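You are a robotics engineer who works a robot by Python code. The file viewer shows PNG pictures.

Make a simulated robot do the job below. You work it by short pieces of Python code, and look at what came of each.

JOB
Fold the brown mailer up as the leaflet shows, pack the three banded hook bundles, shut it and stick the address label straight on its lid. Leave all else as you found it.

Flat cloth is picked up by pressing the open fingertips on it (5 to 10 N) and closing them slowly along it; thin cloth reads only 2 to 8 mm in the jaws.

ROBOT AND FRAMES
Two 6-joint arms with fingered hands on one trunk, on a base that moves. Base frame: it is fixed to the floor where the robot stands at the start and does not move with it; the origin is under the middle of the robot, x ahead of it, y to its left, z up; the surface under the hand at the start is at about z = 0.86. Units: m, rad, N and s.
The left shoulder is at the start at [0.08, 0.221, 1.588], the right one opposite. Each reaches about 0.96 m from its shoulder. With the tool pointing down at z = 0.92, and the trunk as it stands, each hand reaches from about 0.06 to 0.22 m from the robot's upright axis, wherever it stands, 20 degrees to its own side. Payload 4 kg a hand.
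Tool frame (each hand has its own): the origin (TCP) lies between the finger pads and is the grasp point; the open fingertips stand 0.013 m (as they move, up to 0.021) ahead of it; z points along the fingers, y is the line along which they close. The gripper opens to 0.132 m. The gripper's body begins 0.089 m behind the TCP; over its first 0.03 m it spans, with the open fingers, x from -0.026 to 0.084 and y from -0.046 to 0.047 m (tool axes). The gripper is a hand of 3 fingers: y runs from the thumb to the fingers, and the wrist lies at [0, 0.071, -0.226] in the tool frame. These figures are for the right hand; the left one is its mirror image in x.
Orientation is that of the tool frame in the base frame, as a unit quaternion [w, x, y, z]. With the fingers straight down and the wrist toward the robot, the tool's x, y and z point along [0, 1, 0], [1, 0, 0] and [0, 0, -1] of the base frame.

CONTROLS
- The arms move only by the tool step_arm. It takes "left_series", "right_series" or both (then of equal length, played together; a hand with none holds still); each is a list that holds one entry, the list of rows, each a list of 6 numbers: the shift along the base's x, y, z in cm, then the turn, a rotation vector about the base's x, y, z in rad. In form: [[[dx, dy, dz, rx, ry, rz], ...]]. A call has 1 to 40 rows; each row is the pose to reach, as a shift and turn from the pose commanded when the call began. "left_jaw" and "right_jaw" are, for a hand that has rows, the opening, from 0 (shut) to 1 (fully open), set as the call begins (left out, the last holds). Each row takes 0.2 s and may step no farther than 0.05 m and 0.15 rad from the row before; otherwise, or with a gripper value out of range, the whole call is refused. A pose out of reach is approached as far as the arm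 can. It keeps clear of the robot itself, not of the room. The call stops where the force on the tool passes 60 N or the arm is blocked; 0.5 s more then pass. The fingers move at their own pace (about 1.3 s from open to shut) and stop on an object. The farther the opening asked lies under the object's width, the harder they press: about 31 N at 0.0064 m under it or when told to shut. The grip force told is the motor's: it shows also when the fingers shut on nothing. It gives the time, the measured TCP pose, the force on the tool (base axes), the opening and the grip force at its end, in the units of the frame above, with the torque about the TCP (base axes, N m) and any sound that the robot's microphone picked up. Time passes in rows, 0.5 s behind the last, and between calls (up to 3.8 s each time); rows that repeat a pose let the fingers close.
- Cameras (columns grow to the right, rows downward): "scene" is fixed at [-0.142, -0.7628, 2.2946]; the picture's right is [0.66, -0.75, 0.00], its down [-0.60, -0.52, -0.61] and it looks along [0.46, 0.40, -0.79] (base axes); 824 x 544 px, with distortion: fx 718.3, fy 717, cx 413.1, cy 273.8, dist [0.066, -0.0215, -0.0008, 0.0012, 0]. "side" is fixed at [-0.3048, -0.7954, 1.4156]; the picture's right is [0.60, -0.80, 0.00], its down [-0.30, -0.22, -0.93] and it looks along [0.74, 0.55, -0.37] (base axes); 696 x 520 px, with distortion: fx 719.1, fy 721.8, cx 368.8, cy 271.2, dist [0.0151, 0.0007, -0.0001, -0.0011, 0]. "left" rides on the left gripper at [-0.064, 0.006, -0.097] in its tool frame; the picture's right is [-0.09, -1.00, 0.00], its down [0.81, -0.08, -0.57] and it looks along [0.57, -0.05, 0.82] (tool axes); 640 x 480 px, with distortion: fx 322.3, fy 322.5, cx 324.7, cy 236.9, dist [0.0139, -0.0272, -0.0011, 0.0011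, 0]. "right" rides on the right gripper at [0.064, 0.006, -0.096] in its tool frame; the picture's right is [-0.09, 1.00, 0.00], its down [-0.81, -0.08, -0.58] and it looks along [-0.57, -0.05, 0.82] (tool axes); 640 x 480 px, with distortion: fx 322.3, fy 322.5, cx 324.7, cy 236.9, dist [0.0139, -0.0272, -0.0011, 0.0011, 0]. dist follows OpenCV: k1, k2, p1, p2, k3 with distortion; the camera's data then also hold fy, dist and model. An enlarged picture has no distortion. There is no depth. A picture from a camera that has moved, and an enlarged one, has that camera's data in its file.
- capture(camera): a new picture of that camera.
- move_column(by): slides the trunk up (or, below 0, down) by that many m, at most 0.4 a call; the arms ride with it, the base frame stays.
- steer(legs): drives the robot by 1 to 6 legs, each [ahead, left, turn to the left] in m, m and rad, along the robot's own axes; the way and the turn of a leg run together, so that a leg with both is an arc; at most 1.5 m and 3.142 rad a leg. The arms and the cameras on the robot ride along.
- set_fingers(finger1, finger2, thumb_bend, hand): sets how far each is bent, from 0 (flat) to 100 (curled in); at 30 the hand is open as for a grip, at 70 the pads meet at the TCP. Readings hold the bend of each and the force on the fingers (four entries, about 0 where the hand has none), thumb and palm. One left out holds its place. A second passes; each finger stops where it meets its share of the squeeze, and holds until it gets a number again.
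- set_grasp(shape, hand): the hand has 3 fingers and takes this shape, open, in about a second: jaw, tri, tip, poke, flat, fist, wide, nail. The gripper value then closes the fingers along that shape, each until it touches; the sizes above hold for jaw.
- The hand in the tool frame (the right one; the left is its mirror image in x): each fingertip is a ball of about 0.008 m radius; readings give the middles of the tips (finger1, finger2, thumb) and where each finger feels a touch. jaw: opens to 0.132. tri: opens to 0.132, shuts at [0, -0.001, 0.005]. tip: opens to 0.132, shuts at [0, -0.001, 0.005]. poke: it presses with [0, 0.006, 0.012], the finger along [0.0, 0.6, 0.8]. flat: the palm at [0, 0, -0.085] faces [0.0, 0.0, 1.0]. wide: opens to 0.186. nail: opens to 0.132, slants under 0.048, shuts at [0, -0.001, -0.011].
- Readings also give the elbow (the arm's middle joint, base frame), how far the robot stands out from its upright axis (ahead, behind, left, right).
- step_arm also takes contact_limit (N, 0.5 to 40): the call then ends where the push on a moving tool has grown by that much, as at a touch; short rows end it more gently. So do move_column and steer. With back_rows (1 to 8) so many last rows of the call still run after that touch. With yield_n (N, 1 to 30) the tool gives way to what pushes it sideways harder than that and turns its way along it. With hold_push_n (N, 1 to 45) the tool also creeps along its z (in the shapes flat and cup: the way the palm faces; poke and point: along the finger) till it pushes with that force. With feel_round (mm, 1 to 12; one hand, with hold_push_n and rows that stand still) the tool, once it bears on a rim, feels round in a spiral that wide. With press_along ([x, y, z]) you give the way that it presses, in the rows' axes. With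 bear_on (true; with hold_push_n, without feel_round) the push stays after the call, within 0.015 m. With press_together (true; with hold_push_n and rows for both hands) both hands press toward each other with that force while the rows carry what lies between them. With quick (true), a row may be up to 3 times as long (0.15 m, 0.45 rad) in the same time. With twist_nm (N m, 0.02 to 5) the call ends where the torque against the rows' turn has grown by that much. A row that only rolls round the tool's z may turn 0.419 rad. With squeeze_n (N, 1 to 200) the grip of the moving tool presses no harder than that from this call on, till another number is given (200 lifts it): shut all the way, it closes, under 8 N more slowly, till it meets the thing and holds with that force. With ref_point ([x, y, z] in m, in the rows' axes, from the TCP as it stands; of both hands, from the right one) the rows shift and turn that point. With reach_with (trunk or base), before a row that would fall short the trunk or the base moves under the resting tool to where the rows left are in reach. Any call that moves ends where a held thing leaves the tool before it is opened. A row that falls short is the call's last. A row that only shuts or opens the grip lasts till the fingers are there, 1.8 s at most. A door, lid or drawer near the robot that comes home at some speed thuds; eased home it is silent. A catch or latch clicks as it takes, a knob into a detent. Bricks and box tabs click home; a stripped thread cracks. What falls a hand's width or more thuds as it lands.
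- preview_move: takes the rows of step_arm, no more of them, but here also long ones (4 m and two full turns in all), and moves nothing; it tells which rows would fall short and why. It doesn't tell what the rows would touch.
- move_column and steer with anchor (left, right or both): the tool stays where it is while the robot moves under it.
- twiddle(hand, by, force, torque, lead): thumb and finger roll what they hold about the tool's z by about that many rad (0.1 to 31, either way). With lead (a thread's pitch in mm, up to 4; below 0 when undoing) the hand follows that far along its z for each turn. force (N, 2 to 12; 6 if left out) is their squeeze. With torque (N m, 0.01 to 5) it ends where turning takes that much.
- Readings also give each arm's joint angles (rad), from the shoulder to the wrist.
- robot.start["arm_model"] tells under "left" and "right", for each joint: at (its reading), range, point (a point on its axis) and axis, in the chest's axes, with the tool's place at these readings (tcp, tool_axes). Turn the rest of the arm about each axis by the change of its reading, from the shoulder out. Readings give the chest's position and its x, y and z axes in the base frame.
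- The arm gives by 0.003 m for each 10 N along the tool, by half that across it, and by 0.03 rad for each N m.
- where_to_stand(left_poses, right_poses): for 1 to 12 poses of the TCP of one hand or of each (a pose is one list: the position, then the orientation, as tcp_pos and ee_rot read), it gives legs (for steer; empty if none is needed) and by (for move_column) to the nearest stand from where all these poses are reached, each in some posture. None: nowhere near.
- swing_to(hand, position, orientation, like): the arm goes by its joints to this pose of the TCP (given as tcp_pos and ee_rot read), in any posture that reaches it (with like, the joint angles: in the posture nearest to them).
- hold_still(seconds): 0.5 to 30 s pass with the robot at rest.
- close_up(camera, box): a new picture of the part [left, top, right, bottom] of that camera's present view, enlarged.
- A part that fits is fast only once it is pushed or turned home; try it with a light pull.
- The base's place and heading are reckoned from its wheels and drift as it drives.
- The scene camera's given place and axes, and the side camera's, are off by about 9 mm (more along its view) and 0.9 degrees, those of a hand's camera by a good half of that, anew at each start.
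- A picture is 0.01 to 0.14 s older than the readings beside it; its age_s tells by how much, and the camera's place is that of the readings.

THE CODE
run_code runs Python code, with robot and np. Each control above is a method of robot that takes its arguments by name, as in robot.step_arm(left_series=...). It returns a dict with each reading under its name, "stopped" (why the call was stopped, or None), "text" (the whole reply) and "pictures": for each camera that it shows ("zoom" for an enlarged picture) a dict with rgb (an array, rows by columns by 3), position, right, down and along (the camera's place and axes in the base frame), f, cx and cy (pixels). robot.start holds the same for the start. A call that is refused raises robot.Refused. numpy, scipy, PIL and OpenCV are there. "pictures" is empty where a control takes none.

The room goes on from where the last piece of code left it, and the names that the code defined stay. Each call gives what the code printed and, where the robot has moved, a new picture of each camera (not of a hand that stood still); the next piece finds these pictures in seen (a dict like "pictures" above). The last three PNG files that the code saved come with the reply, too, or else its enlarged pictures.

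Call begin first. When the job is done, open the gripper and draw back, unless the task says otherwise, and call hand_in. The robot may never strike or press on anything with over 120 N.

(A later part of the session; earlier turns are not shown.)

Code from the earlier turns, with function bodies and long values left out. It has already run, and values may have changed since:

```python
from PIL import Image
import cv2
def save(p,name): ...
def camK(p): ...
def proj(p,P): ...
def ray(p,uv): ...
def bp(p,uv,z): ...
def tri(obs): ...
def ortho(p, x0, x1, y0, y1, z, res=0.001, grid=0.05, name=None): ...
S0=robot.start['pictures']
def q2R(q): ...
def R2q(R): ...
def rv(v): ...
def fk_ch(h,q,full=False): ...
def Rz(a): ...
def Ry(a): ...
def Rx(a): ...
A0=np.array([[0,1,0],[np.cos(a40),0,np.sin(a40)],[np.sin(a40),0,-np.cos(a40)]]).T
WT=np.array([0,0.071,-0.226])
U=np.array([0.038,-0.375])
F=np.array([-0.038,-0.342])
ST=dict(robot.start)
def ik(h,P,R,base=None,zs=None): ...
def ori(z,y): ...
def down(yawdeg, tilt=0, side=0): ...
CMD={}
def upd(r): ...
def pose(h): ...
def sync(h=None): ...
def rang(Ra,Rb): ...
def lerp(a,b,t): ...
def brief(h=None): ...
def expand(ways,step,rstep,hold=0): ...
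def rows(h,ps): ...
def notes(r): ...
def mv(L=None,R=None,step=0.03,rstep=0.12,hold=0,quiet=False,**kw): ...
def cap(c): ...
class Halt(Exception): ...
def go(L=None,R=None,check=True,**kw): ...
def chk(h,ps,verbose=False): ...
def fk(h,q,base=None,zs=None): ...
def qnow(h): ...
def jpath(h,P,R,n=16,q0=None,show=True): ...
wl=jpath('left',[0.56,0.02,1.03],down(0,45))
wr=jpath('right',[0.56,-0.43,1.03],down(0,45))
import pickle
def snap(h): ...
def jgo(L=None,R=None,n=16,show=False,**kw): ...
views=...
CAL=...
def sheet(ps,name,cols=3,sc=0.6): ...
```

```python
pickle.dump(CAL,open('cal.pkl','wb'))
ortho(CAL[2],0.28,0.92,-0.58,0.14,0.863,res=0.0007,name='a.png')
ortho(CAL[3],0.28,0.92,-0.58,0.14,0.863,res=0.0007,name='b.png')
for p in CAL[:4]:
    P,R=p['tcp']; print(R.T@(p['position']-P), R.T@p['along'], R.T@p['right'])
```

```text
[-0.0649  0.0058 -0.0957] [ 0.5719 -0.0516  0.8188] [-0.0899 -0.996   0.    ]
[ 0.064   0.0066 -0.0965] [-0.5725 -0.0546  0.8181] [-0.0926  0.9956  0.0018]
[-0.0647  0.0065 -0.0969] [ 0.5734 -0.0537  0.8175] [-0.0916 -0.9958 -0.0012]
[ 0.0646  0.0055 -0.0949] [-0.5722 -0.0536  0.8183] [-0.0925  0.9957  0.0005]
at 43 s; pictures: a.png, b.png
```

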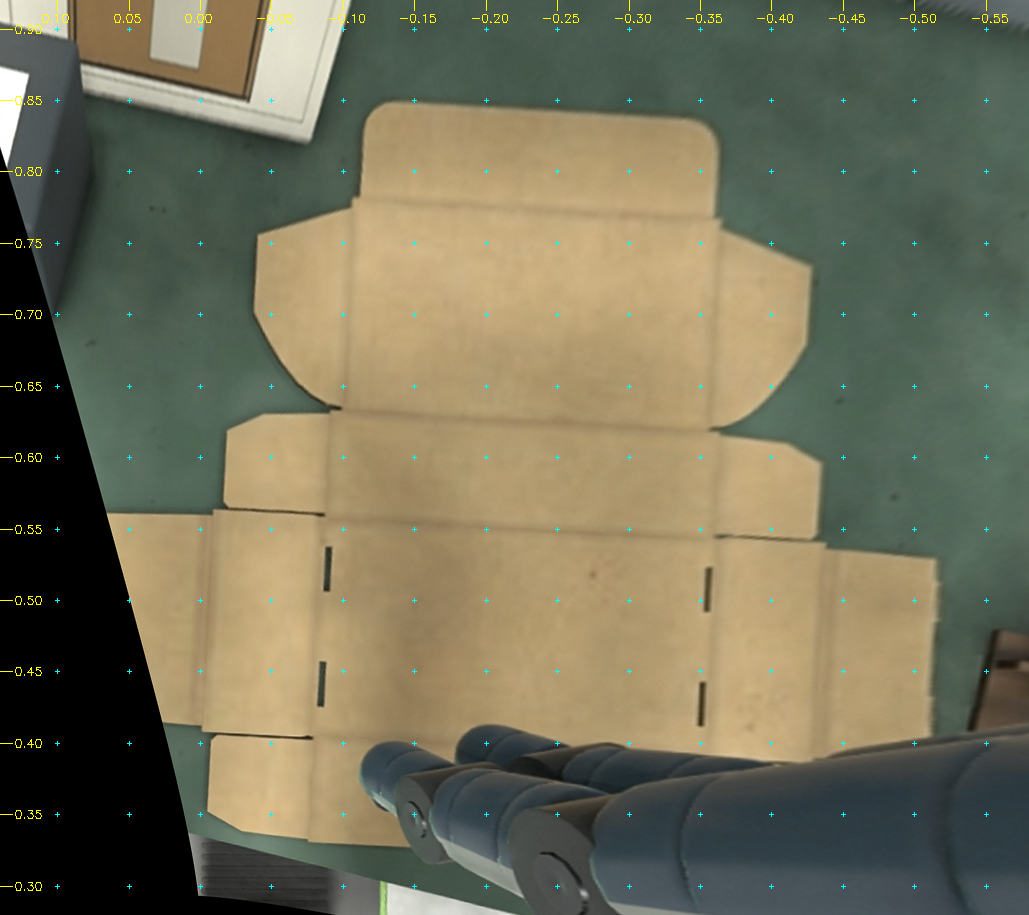

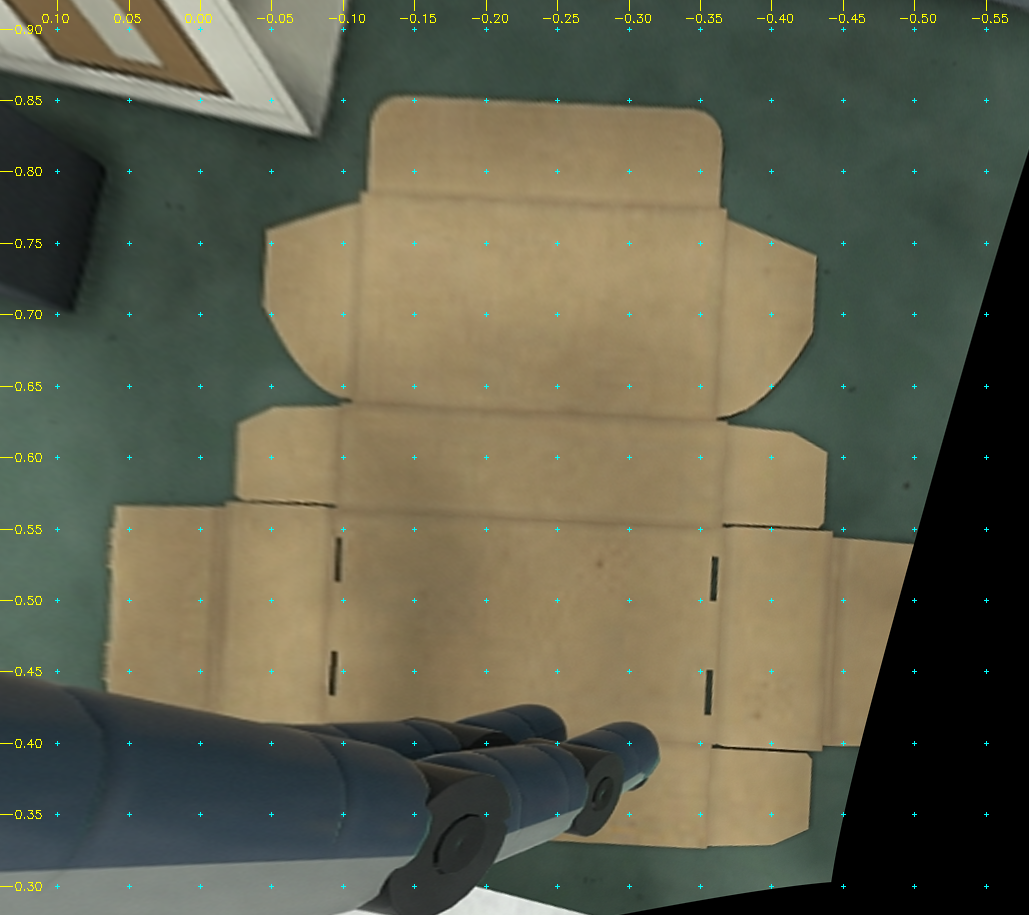

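```python
from scipy.optimize import least_squares
FE=np.array([(0.524,-0.093),(0.445,-0.088),(0.511,-0.357),(0.432,-0.353),(0.563,-0.09),(0.407,-0.082),(0.55,-0.365),(0.394,-0.358),
(0.625,-0.028),(0.603,-0.432),(0.348,-0.012),(0.335,-0.42),(0.563,0.061),(0.418,0.068),(0.533,-0.517),(0.388,-0.511),(0.757,-0.043),(0.737,-0.43),(0.782,-0.11),(0.77,-0.366),(0.637,-0.1),(0.622,-0.36),(0.845,-0.125),(0.833,-0.357),(0.335,-0.215),(0.563,-0.015),(0.545,-0.437),(0.41,-0.008),(0.392,-0.43)])
def fmask(cam):
    m=np.ones((480,640),np.uint8)
    if cam=='right':
        cv2.fillPoly(m,[np.array([[95,213],[155,213],[150,320],[180,480],[20,480],[20,320]]),np.array([[480,155],[545,155],[620,260],[610,480],[430,480],[478,300],[468,220]])],0)
    else:
        cv2.fillPoly(m,[np.array([[98,147],[155,147],[170,230],[155,330],[195,480],[0,480],[0,250]]),np.array([[497,213],[565,213],[640,320],[640,480],[485,480],[505,340]])],0)
    return m
def patch(p,xy,z,half,res=0.0005):
    g=np.arange(-half,half+1)*res; Y,X=np.meshgrid(xy[1]+g,xy[0]+g)
    uv=proj(p,np.c_[X.ravel(),Y.ravel(),np.full(X.size,z)]).astype(np.float32)
    im=np.asarray(p['rgb']).astype(np.float32); ch=im[...,0]
    u,v=uv[:,0].reshape(X.shape),uv[:,1].reshape(X.shape)
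    m=fmask(p['cam']) if p['cam'] in('left','right') else np.ones(ch.shape,np.uint8)
    ok=cv2.remap(m,u,v,cv2.INTER_NEAREST,borderValue=0)
    area=abs((u[0,-1]-u[0,0])*(v[-1,0]-v[0,0])-(v[0,-1]-v[0,0])*(u[-1,0]-u[0,0]))
    return cv2.remap(ch,u,v,cv2.INTER_CUBIC),ok,area
def match(p,T,xy,z,s=24,hw=28,res=0.0005):
    I,ok,a=patch(p,xy,z,hw+s)
    if ok[s-4:-s+4 or None,s-4:-s+4 or None].min()==0: return None
    c=cv2.matchTemplate(I,T,cv2.TM_CCOEFF_NORMED); i,j=np.unravel_index(c.argmax(),c.shape)
    if c[i,j]<0.88 or min(i,j)==0 or max(i,j)==2*s: return None
    di=0.5*(c[i-1,j]-c[i+1,j])/(c[i-1,j]-2*c[i,j]+c[i+1,j]); dj=0.5*(c[i,j-1]-c[i,j+1])/(c[i,j-1]-2*c[i,j]+c[i,j+1])
    return proj(p,[xy[0]+(i+di-s)*res,xy[1]+(j+dj-s)*res,z])[0]
HE={'left':np.zeros(6),'right':np.zeros(6),'scene':np.zeros(6),'side':np.zeros(6)}
def fix(p,cam=None,he=None):
    cam=cam or p['cam']; he=HE[cam] if he is None else he
    q=dict(p.get('raw',p)); raw=dict(q); 
    R=np.array([q['right'],q['down'],q['along']],float).T
    q['position']=np.array(q['position'])+R@he[:3]; R2=R@rv(he[3:])
    q['right'],q['down'],q['along']=R2.T; q['cam']=cam; q['raw']=raw
    return q
ZP=0.863; FX=FE.copy()
for it in range(3):
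    V=[fix(p) for p in CAL]; obs=[]; TPL={}
    for k,xy in enumerate(FX):
        c=[(a,i,T) for i,p in enumerate(V) for T,ok,a in [patch(p,xy,ZP,28)] if ok.min()>0]
        if not c: continue
        a,i0,T=max(c,key=lambda t:t[0]); TPL[k]=T
        for i,p in enumerate(V):
            uv=match(p,T,xy,ZP,s=26 if it==0 else 10)
            if uv is not None: obs.append((i,k,uv))
    def resid(x):
        he={'left':x[:6],'right':x[6:12]}; pts=np.c_[x[13:].reshape(-1,2),np.full(len(FX),x[12])]
        pr=[proj(fix(p,he=he[p['cam']]),pts) for p in CAL]
        return np.r_[np.concatenate([pr[i][k]-uv for i,k,uv in obs]),x[[0,1,2,6,7,8]]/0.01,(x[13:]-FX.ravel())/0.05]
    s=least_squares(resid,np.r_[HE['left'],HE['right'],ZP,FX.ravel()],loss='soft_l1',x_scale=0.01)
    HE['left'],HE['right'],ZP,FX=s.x[:6],s.x[6:12],s.x[12],s.x[13:].reshape(-1,2)
    e=s.fun[:2*len(obs)].reshape(-1,2)
    print(len(obs),'rms',np.sqrt((e**2).sum(1).mean()),'z',ZP,HE['left'],HE['right'])
for i in range(len(CAL)):
    ee=np.array([e[j] for j,o in enumerate(obs) if o[0]==i]); print(i,len(ee),ee.mean(0),ee.std(0))
print(FX)
```

```text
154 rms 0.9537218680020704 z 0.8634350766721237 [-0.0034 -0.0016 -0.0011 -0.0064  0.0019 -0.0113] [ 0.0051 -0.0032 -0.0069 -0.0103  0.0085 -0.0023]
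182 rms 0.965709523729265 z 0.8630737337883718 [-0.0034 -0.0016 -0.0011 -0.0061  0.0018 -0.0107] [ 0.0052 -0.0034 -0.0066 -0.0102  0.0086 -0.001 ]
182 rms 0.9637808703707361 z 0.8631899081782886 [-0.0034 -0.0016 -0.0012 -0.0061  0.0017 -0.011 ] [ 0.0053 -0.0032 -0.0068 -0.01    0.0082 -0.0011]
0 12 [0.4202 0.8028] [0.2468 0.2575]
1 11 [1.0506 0.5327] [0.3913 0.2705]
2 20 [-0.1061 -0.2342] [0.2722 0.2679]
3 21 [-0.3     0.2965] [0.4284 0.3112]
4 14 [-0.9175  0.951 ] [0.2397 0.4204]
5 15 [-0.5538 -0.12  ] [0.521  0.5671]
6 13 [ 0.6489 -0.4063] [0.3586 0.1963]
7 10 [ 0.123  -1.2058] [0.1522 0.3286]
8 8 [-0.4438  0.052 ] [0.1244 0.2515]
9 7 [ 0.131  -0.1292] [0.69   0.2411]
10 8 [-0.0573 -0.2877] [0.2681 0.2268]
11 9 [-0.6246 -0.104 ] [0.3515 0.328 ]
12 8 [0.0491 0.0655] [0.427  0.4467]
13 8 [ 1.3591 -0.4566] [0.1952 0.2959]
14 9 [ 0.4296 -1.2413] [0.3165 0.4641]
15 9 [0.1428 0.692 ] [0.1613 0.423 ]
[[ 0.5258 -0.0891]
 [ 0.4471 -0.0916]
 [ 0.5185 -0.3633]
 [ 0.4325 -0.3496]
 [ 0.5621 -0.0955]
 [ 0.4052 -0.0844]
 [ 0.5471 -0.3599]
 [ 0.3876 -0.3509]
 [ 0.6247 -0.0321]
 [ 0.6005 -0.4333]
 [ 0.3444 -0.0146]
 [ 0.3232 -0.4203]
 [ 0.5609  0.0554]
 [ 0.4158  0.0649]
 [ 0.5429 -0.5301]
 [ 0.3841 -0.5056]
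 [ 0.7566 -0.0466]
 [ 0.7373 -0.424 ]
 [ 0.782  -0.1137]
 [ 0.7695 -0.3659]
 [ 0.6372 -0.1051]
 [ 0.6195 -0.353 ]
 [ 0.8461 -0.1259]
 [ 0.8343 -0.3486]
 [ 0.3372 -0.2122]
 [ 0.5621 -0.0198]
 [ 0.541  -0.4384]
 [ 0.408  -0.0108]
 [ 0.3873 -0.4244]]
at 43 s; pictures: none, as the robot has not moved
```

```python
V=[fix(p) for p in CAL]
TPL={}
for k,xy in enumerate(FX):
    c=[(a,i,T) for i,p in enumerate(V) for T,ok,a in [patch(p,xy,ZP,28)] if ok.min()>0]
    if c: TPL[k]=max(c,key=lambda t:t[0])[2]
# first guess of the fixed cameras from the slots
guess={'scene':[(0.522,-0.122),(0.441,-0.119),(0.513,-0.388),(0.433,-0.385),(0.538,-0.549),(0.742,-0.456),(0.557,0.039)],
       'side':[(0.550,-0.062),(0.466,-0.059),(0.532,-0.343),(0.450,-0.339),(0.555,-0.511),(0.770,-0.415),(0.591,0.109)]}
true=np.array([(0.5245,-0.0945),(0.4445,-0.090),(0.511,-0.357),(0.431,-0.3525),(0.534,-0.516),(0.737,-0.428),(0.563,0.059)])
for c in ('scene','side'):
    p=dict(S0[c]); p['cam']=c
    uv=proj(p,np.c_[guess[c],np.full(7,0.86)])
    f=lambda x,P,uv:np.r_[(proj(fix(p,he=x),P)-uv).ravel(),x[:3]/0.02,x[3:]/0.03]
    HE[c]=least_squares(f,np.zeros(6),args=(np.c_[true,np.full(7,ZP)],uv),x_scale=0.01).x
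    for it in range(2):
        q=fix(p); o=[(k,match(q,cv2.GaussianBlur(T,(0,0),1.5),FX[k],ZP,s=14)) for k,T in TPL.items()]; o=[t for t in o if t[1] is not None]
        s=least_squares(f,HE[c],args=(np.c_[FX[[k for k,_ in o]],np.full(len(o),ZP)],np.array([u for _,u in o])),x_scale=0.01,loss='soft_l1'); HE[c]=s.x
        print(c,len(o),np.sqrt((s.fun[:-6]**2).mean()),s.x)
def mosaic(V,x0,x1,y0,y1,z,res,R=np.eye(2),o=np.zeros(2)):
    xs=np.arange(x1,x0,-res); ys=np.arange(y1,y0,-res); Y,X=np.meshgrid(ys,xs)
    XY=np.c_[X.ravel(),Y.ravel()]@R.T+o; P=np.c_[XY,np.full(X.size,z)]
    acc=np.zeros(X.shape+(3,)); W=np.zeros(X.shape)+1e-12
    for p in V:
        uv=proj(p,P).astype(np.float32); u,v=uv[:,0].reshape(X.shape),uv[:,1].reshape(X.shape)
        d=P-p['position']; dist=np.linalg.norm(d,axis=1); w=((-d[:,2]/dist)/dist**2).reshape(X.shape)**2
        m=cv2.distanceTransform(np.pad(fmask(p['cam']),1),cv2.DIST_L2,3)[1:-1,1:-1]; m=np.clip(m/30,0,1).astype(np.float32)
        w=w*cv2.remap(m,u,v,cv2.INTER_LINEAR,borderValue=0)
        acc+=cv2.remap(np.asarray(p['rgb']).astype(np.float32),u,v,cv2.INTER_LINEAR)*w[...,None]; W+=w
    return np.clip(acc/W[...,None],0,255).astype(np.uint8)
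th=np.arctan2(-(0.5245-0.511),0.2625)*-1
Rb2=Rz(-0.0525)[:2,:2]
im=mosaic(V,-0.18,0.40,-0.31,0.31,ZP,0.0005,Rb2,np.array([0.478,-0.2235]))
Image.fromarray(im).save('a.png'); print(im.shape)
```

```text
scene 14 0.6210473286091188 [ 0.0002  0.0004  0.001   0.0102 -0.0132  0.0162]
scene 19 0.617456771102636 [-0.0058 -0.0025 -0.0002  0.0081 -0.0104  0.0122]
side 13 0.36550812511879466 [ 0.0032  0.0009  0.0062 -0.0125 -0.001  -0.0014]
side 25 0.4477972424543044 [ 0.0024  0.      0.0057 -0.0135 -0.0009 -0.0042]
(1161, 1240, 3)
at 43 s; pictures: a.png
```

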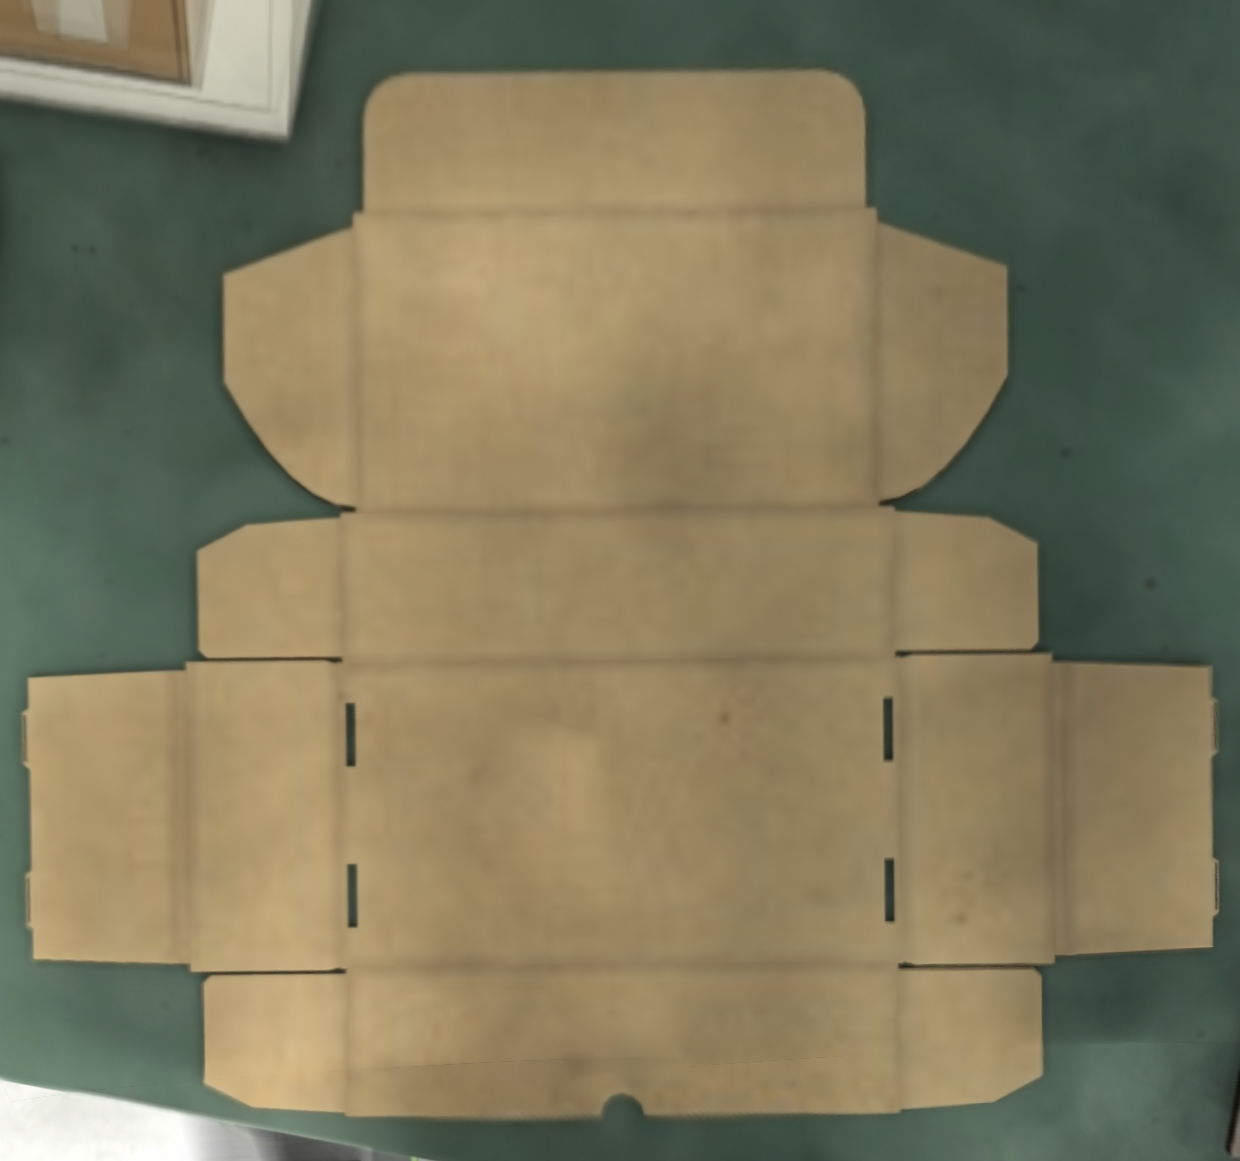

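```python
def look(c,box=None):
    p=dict(robot.close_up(camera=c,box=[int(round(b)) for b in box])['pictures']['zoom']) if box is not None else dict(cap(c))
    p['cam']=c
    return fix(p)
def zoomat(c,P,half,name=None):
    p=look(c); uv=proj(p,P)[0]; H,W=p['rgb'].shape[:2]; d=np.linalg.norm(np.array(P)-p['position'])
    hx=max(half/d*p['f'],W/12); hy=hx*H/W
    hx=min(hx,W/2);hy=min(hy,H/2); u=np.clip(uv[0],hx,W-hx); v=np.clip(uv[1],hy,H-hy)
    z=look(c,[u-hx,v-hy,u+hx,v+hy])
    if name: save(z,name)
    return z
jgo(L=([0.50,0.05,1.02],down(115,0)),R=([0.52,-0.33,0.95],down(-53,0)),show=True,hold=1)
r=upd(robot.set_grasp(shape='nail',hand='right')); print(ST['right_fingertips'],ST['right_bend'],ST['right_opening'])
zoomat('side',pose('right')[0]+[0,0,0.06],0.13,'a.png')
r=mv(R=(None,None),hold=6,right_jaw=0.3); print(ST['right_fingertips'],ST['right_bend'],ST['right_opening'])
zoomat('side',pose('right')[0]+[0,0,0.05],0.10,'b.png')
save(look('right',[160,100,480,340]),'c.png')
```

```text
left tips min [ 0.4662 -0.1282  1.01  ] max [0.5525 0.1225 1.04  ] q [ 0.24  0.04  1.72  0.68 -1.6   1.85]
right tips min [ 0.4719 -0.4574  0.94  ] max [ 0.5681 -0.2661  1.037 ] q [-0.08  0.29  1.2   0.6  -1.86  1.06]
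[[0.0119, 0.075, 0.0043], [-0.0121, 0.0736, 0.0052], [-0.0003, -0.0749, 0.003]] [30.0, 30.0, 30.0] 0.1317
  > left_mean force: [0.07, -0.16, -0.1] | right_mean force: [0.07, -0.17, 0.03] | right joints allow a turn about the tool's z of: [1.92, -0.349]
[[0.0117, 0.0278, -0.0112], [-0.0124, 0.0277, -0.0112], [0.0004, -0.0282, -0.0116]] [62.0, 62.0, 48.0] 0.0389
at 51 s; pictures: scene, right, left, side, a.png, b.png, c.png
```

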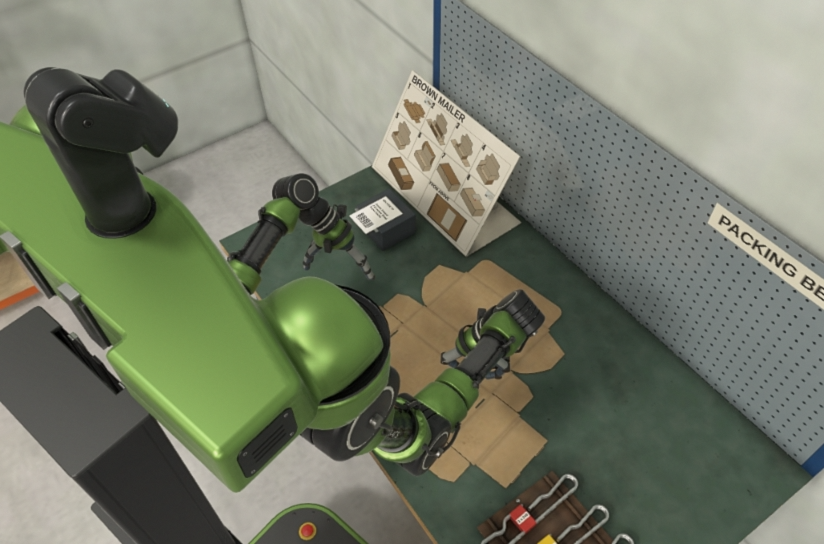

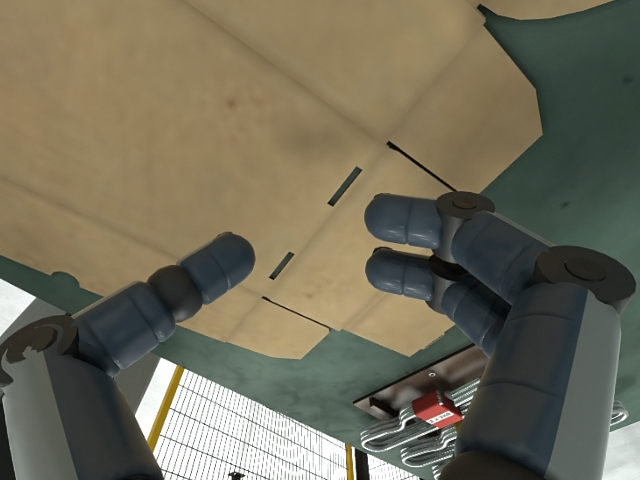

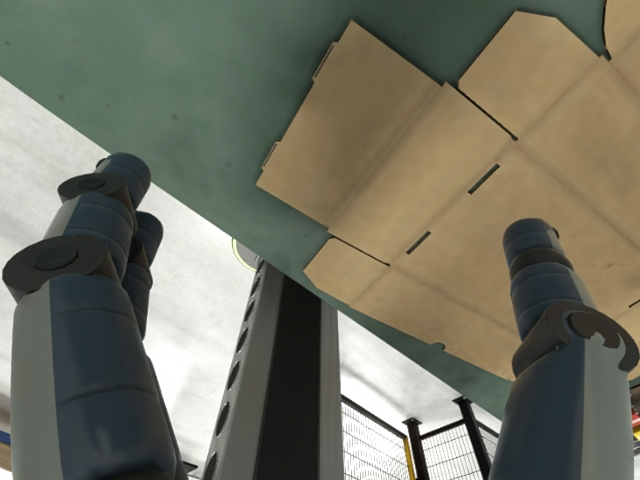

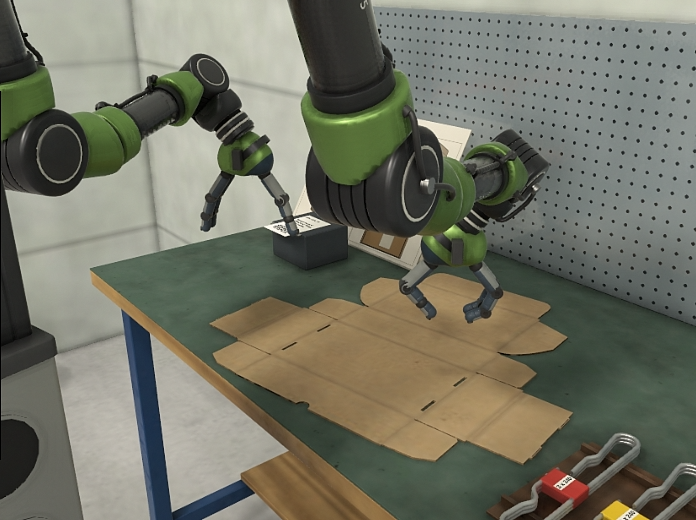

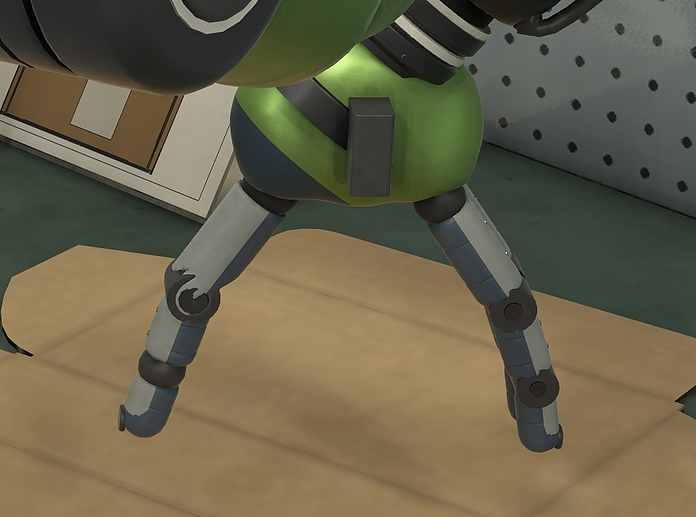

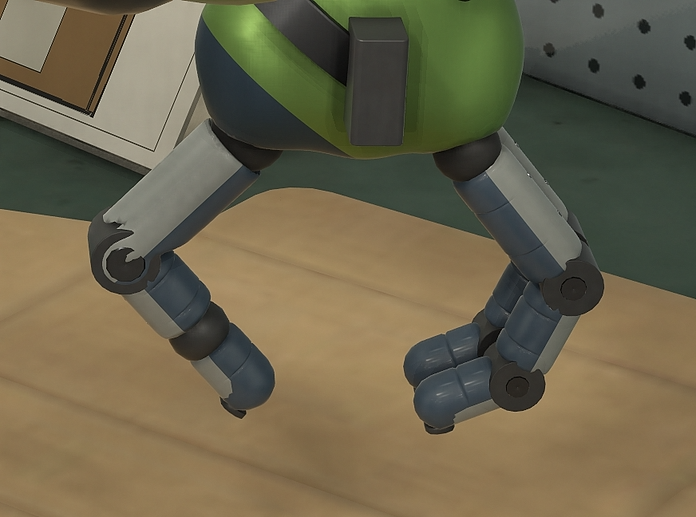

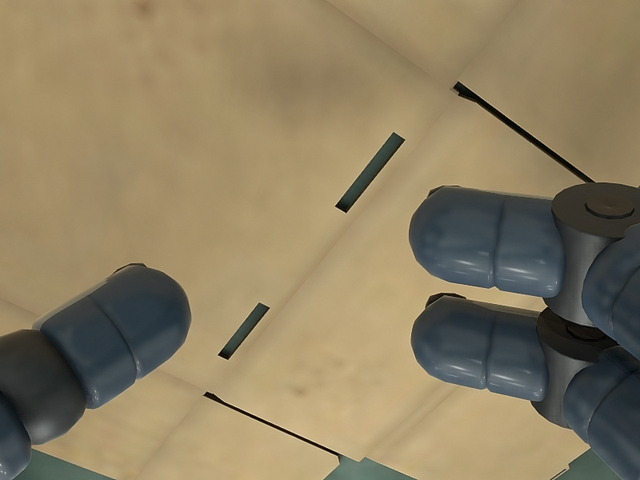

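```python
print(robot.set_grasp.__doc__)
def tips(h):
    P,R=pose(h); return P+np.array(ST[h+'_fingertips'])@R.T
jgo(R=([0.40,-0.50,1.04],down(130,0)),show=True,hold=1)
P=pose('right')[0]
ims=[]
for j in (0.36,0.15,0.0):
    mv(R=(None,None),hold=4,right_jaw=j,quiet=True); print(j,ST['right_fingertips'],ST['right_bend'],ST['right_opening'])
    ims.append(zoomat('side',P+[0,0,0.025],0.05)['rgb'])
for i,n in zip(ims,'abc'): Image.fromarray(i).save(n+'.png')
```

```text
None
right tips min [ 0.3486 -0.5613  0.9212] max [ 0.6424 -0.2828  1.0507] q [ 0.09 -0.28  2.1  -0.49 -1.32 -2.36]
0.36 [[0.0117, 0.0313, -0.0113], [-0.0119, 0.0305, -0.0113], [0.0008, -0.0331, -0.0115]] [59.0, 59.0, 48.0] 0.0473
0.15 [[0.0119, 0.0179, -0.0111], [-0.0115, 0.0176, -0.0102], [0.0003, -0.0185, -0.0116]] [70.0, 70.0, 49.0] 0.0192
0.0 [[0.0121, 0.0019, -0.0104], [-0.0121, 0.0024, -0.0113], [-0.0002, -0.0022, -0.0139]] [77.0, 77.0, 63.0] 0.0
at 66 s; pictures: scene, right, side, a.png, b.png, c.png
```

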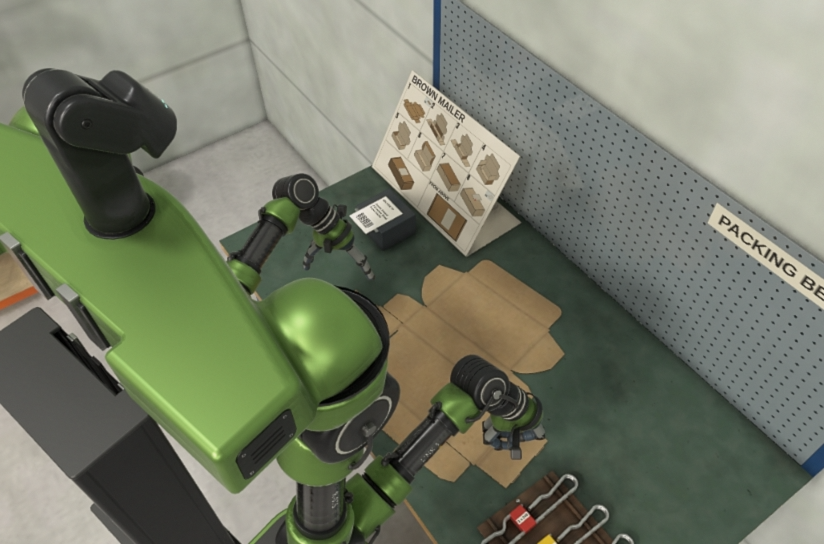

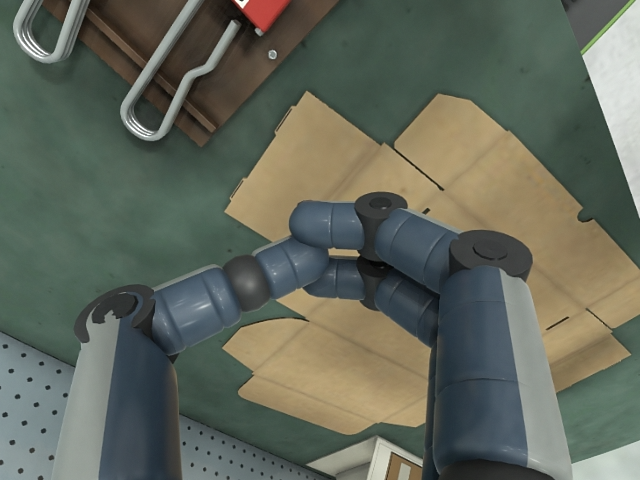

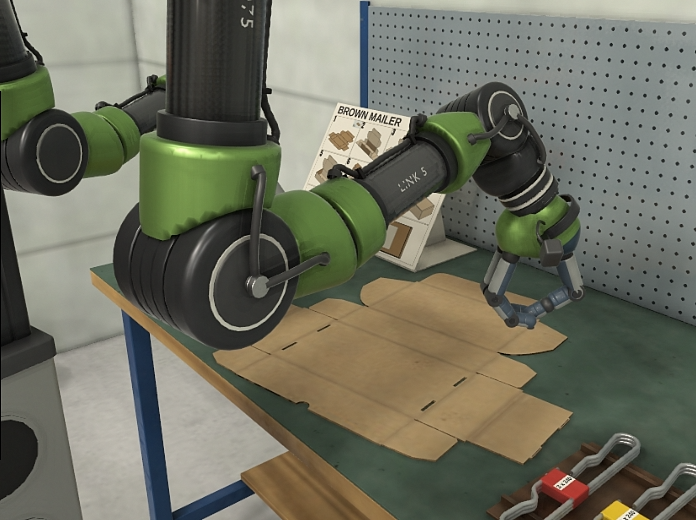

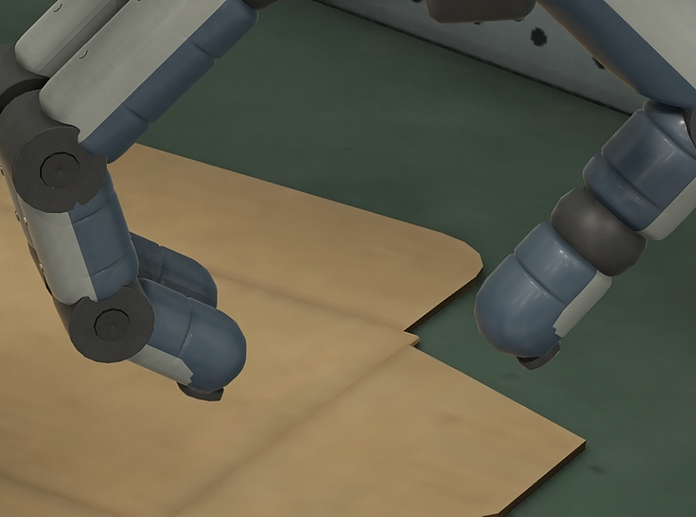

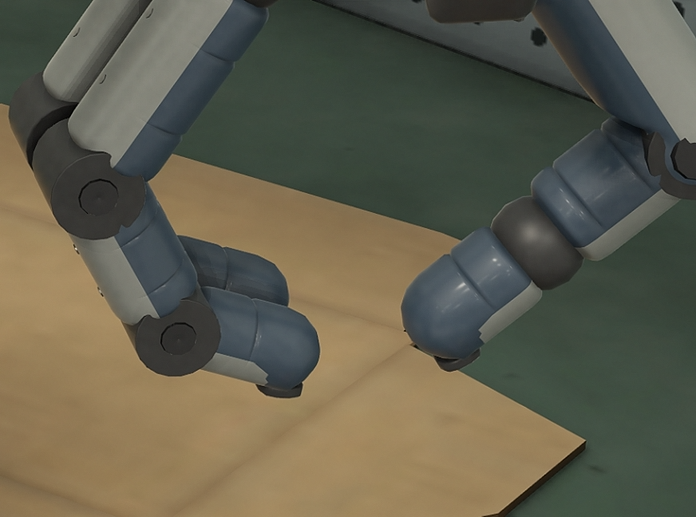

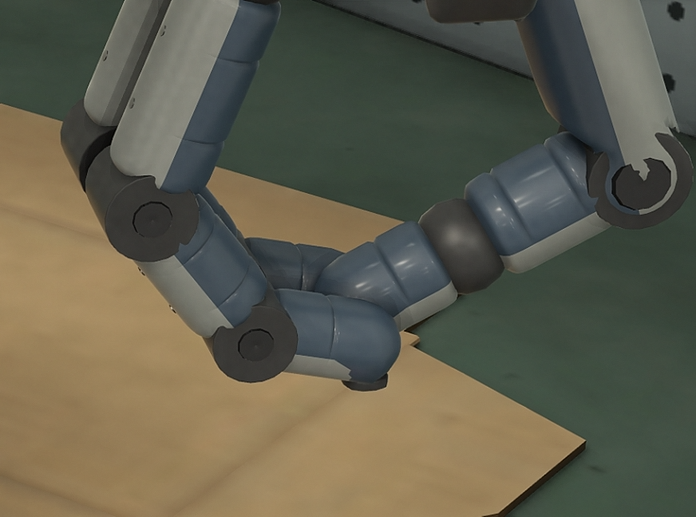

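```python
BX=dict(o=np.array([0.4718,-0.2232,0.860]),a=-0.042)
def B(x,y,z): return BX['o']+Rz(BX['a'])@np.array([x,y,z],float)
def toB(P): return (np.array(P)-BX['o'])@Rz(BX['a'])
def D(yaw,tilt=0,side=0): return Rz(BX['a'])@down(yaw,tilt,side)
def at(P,R,off): return (np.array(P)-R@np.array(off,float),R)
def fingers(h,**kw):
    r=upd(robot.set_fingers(hand=h,**kw)); print(h,'tips',ST[h+'_fingertips'],ST[h+'_bend']); return r
def grasp(h,s): return upd(robot.set_grasp(shape=s,hand=h))
def jaw(h,v,n=5,**kw):
    a={h+'_series':[[[0]*6]*n],h+'_jaw':v}; r=upd(robot.step_arm(**a,**kw)); return r
def force(t=0.5):
    r=upd(robot.hold_still(seconds=t)); return {h:np.array(r.get(h+'_mean force',r[h+'_force'])) for h in ('left','right')}
jaw('right',0.22); fingers('right',thumb_bend=5)
jaw('left',0.0,7); print(ST['left_fingertips'])
jgo(L=(B(0,0.075,0.06),D(100)),show=True)
r=go(L=(B(0,0.075,0.01),None),contact_limit=4,step=0.01); brief('left'); print(toB(tips('left'))); print(r['text'][:300])
```

```text
right tips [[0.0121, 0.0222, -0.0105], [-0.0127, 0.0231, -0.0102], [-0.0002, -0.0788, 0.0002]] [66.0, 66.0, 33.0]
[[-0.0122, 0.0001, 0.0023], [0.0119, -0.0003, 0.0036], [-0.0001, 0.0023, 0.0006]]
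left tips min [ 0.4644 -0.2276  0.91  ] max [0.5355 0.1086 1.0058] q [-0.25  0.05  1.42  0.68 -1.25  1.81]
  > left joints allow a turn about the tool's z of: [5.061, -0.873] | stopped in row 5 (left hand): the force on the tool changed by as much as was asked; the commanded pose now lies on the row's line, as far along as the tool got
  stopped: stopped in row 5 (left hand): the force on the tool changed by as much as was asked; the commanded pose now lies on the row's line, as far along as the tool got
L p [ 0.4731 -0.1496  0.875 ] z [-0.    0.01 -1.  ] y [-0.13  0.99  0.01] F [-0.5, 0.1, 0.0] op 0.0 fing [0.0, 0.0, 0.0, 0.0, 0.0, 0.0]
[[ 0.0103  0.076   0.0133]
 [-0.0131  0.0721  0.0127]
 [-0.0021  0.0759  0.0144]]
time: 84.1
left_tcp_pos: [0.4731, -0.1496, 0.875]
left_ee_rot: [-0.001, -0.067, 0.998, 0.003]
left_force: [-0.5, 0.1, 0.0]
left_ft_torque: [-0.01, -0.04, -0.04]
left_opening: 0.0
left_grip_force: 31.2
left_shape: jaw
left_bend: [74.0, 74.0, 74.0]
left_finger forces: [0.0, 0.0, 0.0, 0.0, 0.0, 0.0]
le
at 84 s; pictures: scene, right, left, side
```

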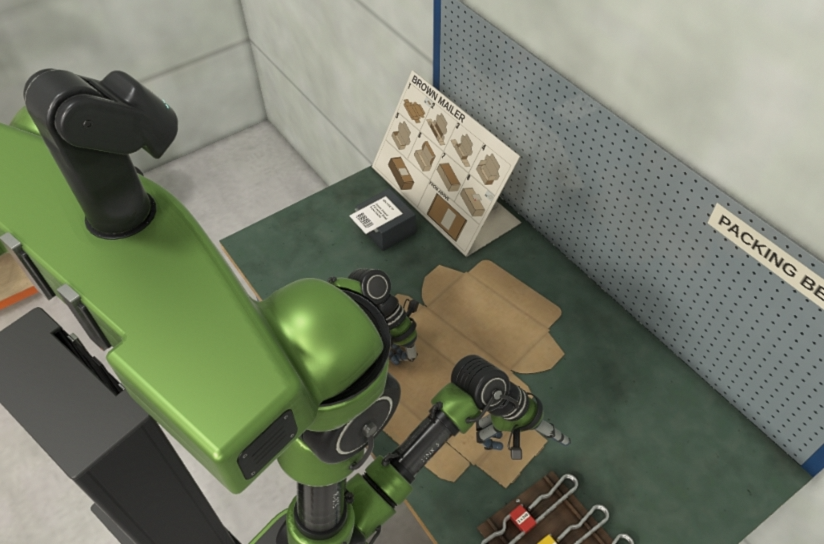

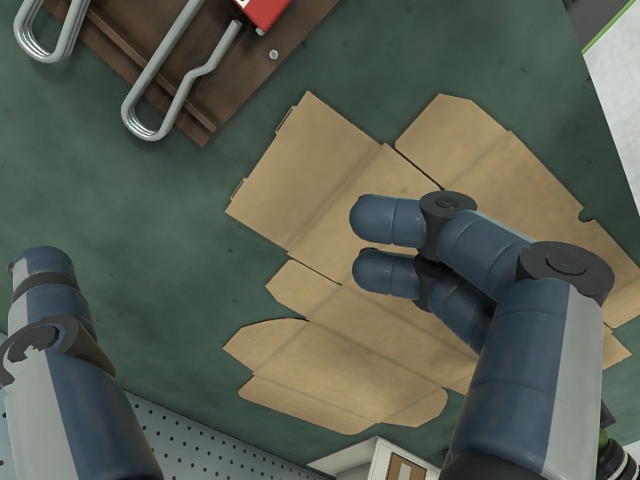

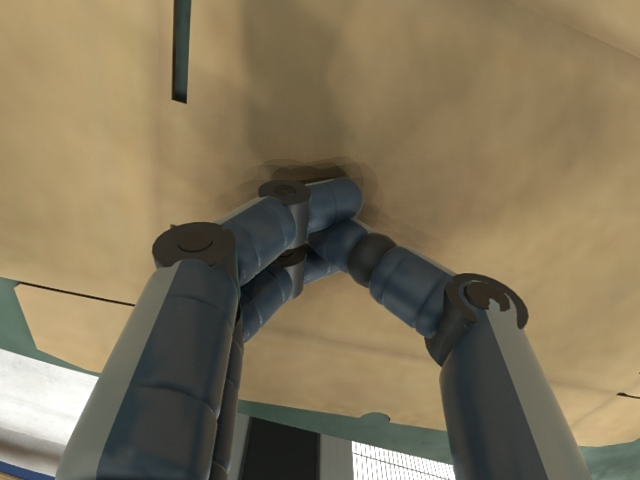

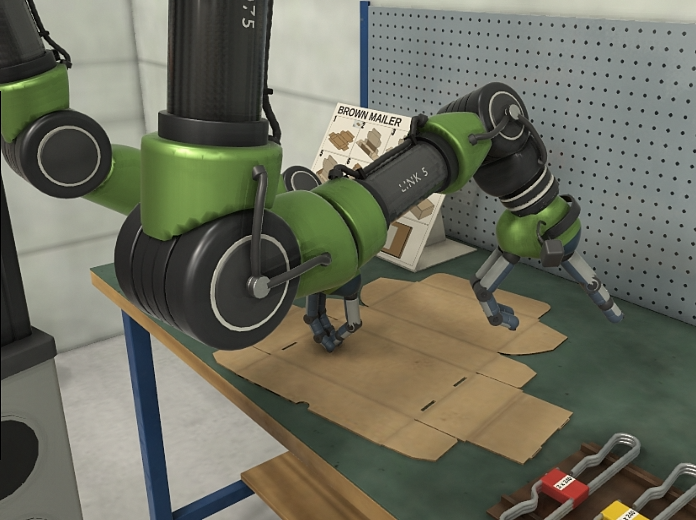

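```python
def bear(h,n=12,rowsn=8,**kw):
    r=upd(robot.step_arm(**{h+'_series':[[[0]*6]*rowsn]},hold_push_n=n,bear_on=True,**kw)); sync(h); print('  >',notes(r)[:400]); return r
bear('left',12); brief('left')
fingers('right',thumb_bend=0)
Rr=D(180)
tipc=np.mean(ST['right_fingertips'][:2],0)
jgo(R=at(B(-0.166,-0.075,0.05),Rr,tipc),show=True,zmin=0.885); print(ST['right_joint angles'])
r=go(R=at(B(-0.166,-0.075,0.004),Rr,tipc),contact_limit=2.5,step=0.005); brief(); print(toB(tips('right')))
zoomat('side',B(-0.15,-0.075,0.02),0.06,'a.png')
save(look('right',[300,120,520,285]),'b.png')
```

```text
> left_mean force: [-2.76, 3.24, 10.89] | left_still pressing with: 12 | right_mean force: [0.06, -0.05, 0.07] | left joints allow a turn about the tool's z of: [5.061, -0.873]
L p [ 0.4729 -0.1495  0.8732] z [-0.  0. -1.] y [-0.14  0.99  0.  ] F [-3.0, 4.5, 12.6] op 0.0 fing [0.0, 0.0, 0.1, 0.1, 0.1, 0.0]
right tips [[0.0121, 0.0222, -0.0105], [-0.0127, 0.0231, -0.0102], [0.0002, -0.1045, -0.0149]] [66.0, 66.0, 3.0]
right tips min [ 0.2455 -0.5465  0.8897] max [ 0.4653 -0.2891  1.0235] q [-0.65 -0.4   1.78 -0.56 -0.89 -2.2 ]
[-0.651, -0.405, 0.0, 1.791, -0.555, -0.894, -2.206]
  > left_still pressing with: 12 | right_touch: [[0.0111, 0.0183, -0.0027], [-0.0116, 0.0178, -0.0032], -] | right joints allow a turn about the tool's z of: [5.585, -0.349] | stopped in row 10 (right hand): the force on the tool changed by as much as was asked; the commanded pose now lies on the row's line, as far along as the tool got
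  stopped: stopped in row 10 (right hand): the force on the tool changed by as much as was asked; the commanded pose now lies on the row's line, as far along as the tool got
L p [ 0.473  -0.1497  0.8732] z [-0.  0. -1.] y [-0.14  0.99  0.  ] F [-2.8, 3.0, 12.1] op 0.0 fing [0.0, 0.0, 0.0, 0.0, 0.1, 0.0]
R p [ 0.3225 -0.2919  0.8568] z [-0.  0. -1.] y [-1.    0.04  0.  ] F [-0.1, 1.1, 0.7] op 0.1119 fing [0.2, 0.3, 0.1, 0.0, 0.1, 0.0]
[[-0.1678 -0.0875  0.008 ]
 [-0.1686 -0.0634  0.0074]
 [-0.0417 -0.0749  0.0114]]
at 95 s; pictures: scene, right, side, a.png, b.png
```

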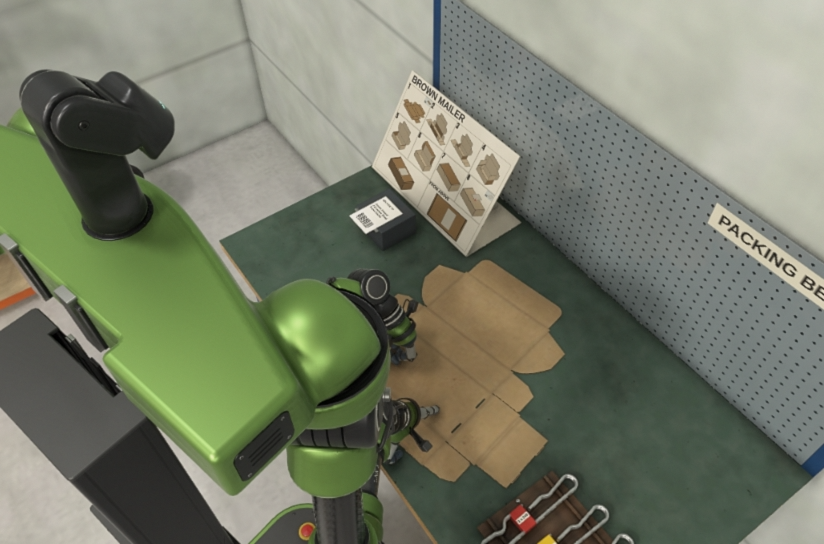

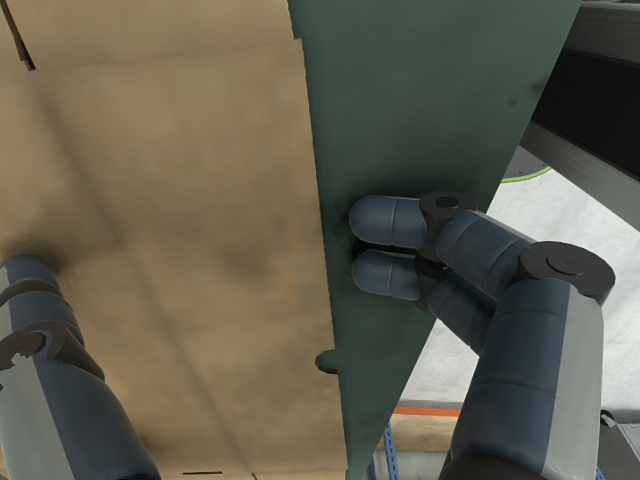

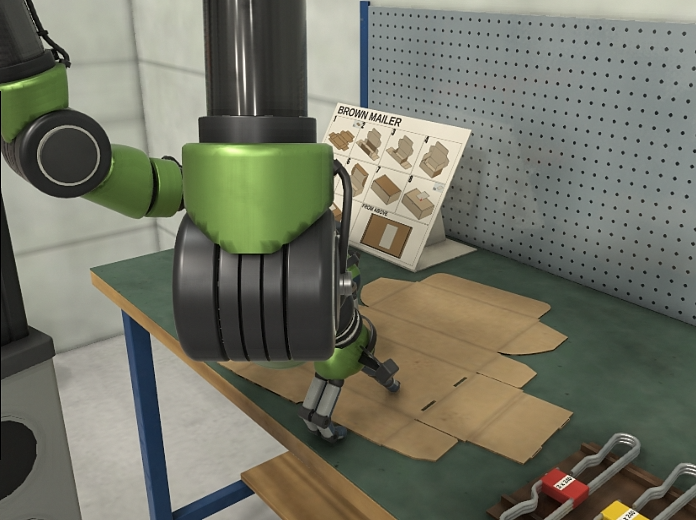

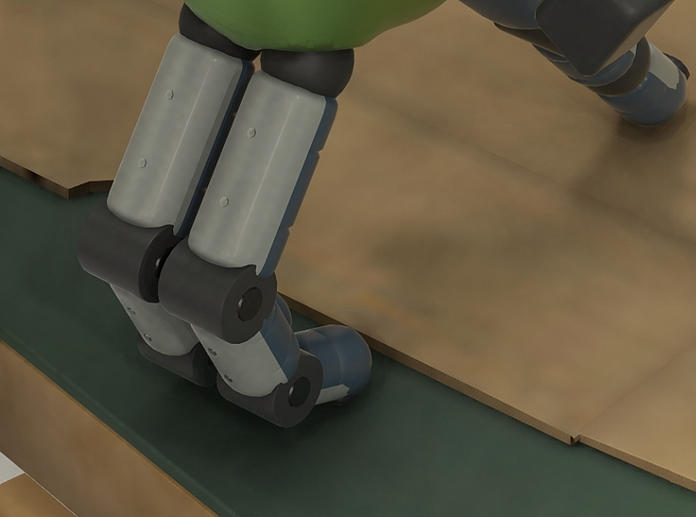

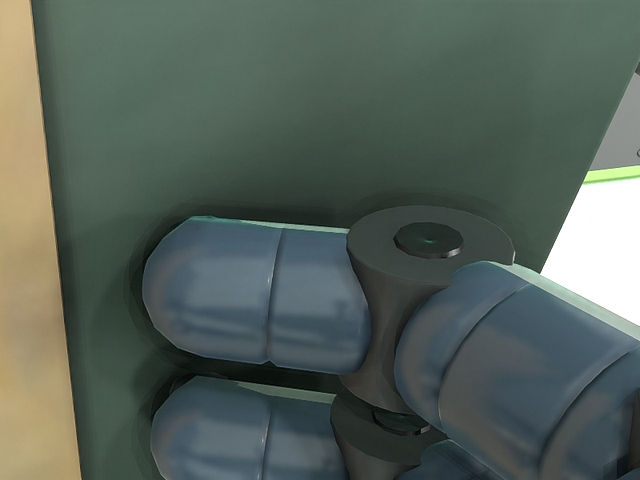

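```python
def rel(h,d=(0,0,0),R=None,box=True,**kw):
    d=Rz(BX['a'])@np.array(d,float) if box else np.array(d,float)
    w=(CMD[h][0]+d,R); kw.setdefault('quiet',True)
    return mv(**{'L' if h=='left' else 'R':w},**kw)
def tell(h,r,pre=''):
    print(pre,'tip',toB(tips(h)[:2].mean(0)),'F',r.get(h+'_mean force',r[h+'_force']),'touch',r.get(h+'_touch'),ST[h+'_finger forces'],r['stopped'] or '', r.get('sound',''))
tipc=np.mean(ST['right_fingertips'][:2],0)
Pt=tips('right')[:2].mean(0)
r=mv(R=at(Pt+[0,0,0.0005],D(180,-4),tipc),hold=3,quiet=True); tell('right',r)
r=rel('right',(0,0,-0.001),hold=3); tell('right',r)
for i in range(7):
    r=rel('right',(0.002,0,0),hold=3); tell('right',r,i)
    if r['right_mean force'][0]<-5: break
save(look('right',[280,140,460,275]),'b.png')
zoomat('side',B(-0.15,-0.075,0.01),0.04,'a.png')
```

```text
tip [-0.1685 -0.075   0.0081] F [-0.4, -0.8, 0.6] touch [None, [-0.0116, 0.0187, -0.003], None] [0.1, 0.3, 0.0, 0.0, 0.0, 0.1] stopped in row 2 (right hand): the held thing left the tool; the commanded pose is now the measured one 
 tip [-0.1685 -0.0749  0.0081] F [0.18, -0.06, 0.39] touch None [0.0, 0.1, 0.0, 0.0, 0.0, 0.0]  
0 tip [-0.1682 -0.0754  0.0088] F [-0.07, 0.09, 0.49] touch None [0.1, 0.3, 0.0, 0.0, 0.0, 0.0]  
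1 tip [-0.1652 -0.0759  0.0083] F [0.1, 0.15, 0.46] touch None [0.2, 0.1, 0.1, 0.0, 0.0, 0.0]  
2 tip [-0.1646 -0.0765  0.0088] F [-0.17, 0.03, 0.62] touch None [0.0, 0.2, 0.1, 0.0, 0.0, 0.0]  
3 tip [-0.1611 -0.0757  0.0084] F [0.0, 0.19, 0.2] touch None [0.1, 0.2, 0.1, 0.0, 0.0, 0.0]  
4 tip [-0.1586 -0.0756  0.0078] F [-0.26, -0.32, 0.43] touch None [0.2, 0.3, 0.1, 0.1, 0.0, 0.1]  
5 tip [-0.1577 -0.0765  0.0087] F [-0.57, 0.02, 0.42] touch [[0.011, 0.0163, -0.005], [-0.0121, 0.017, -0.0043], None] [0.5, 0.5, 0.1, 0.0, 0.0, 0.0]  
6 tip [-0.1553 -0.0759  0.0092] F [-1.75, -0.2, 1.27] touch [[0.0117, 0.0182, -0.0043], [-0.0112, 0.018, -0.0053], None] [1.0, 1.1, 0.0, 0.1, 0.1, 0.0]
at 103 s; pictures: scene, right, side, b.png, a.png
```

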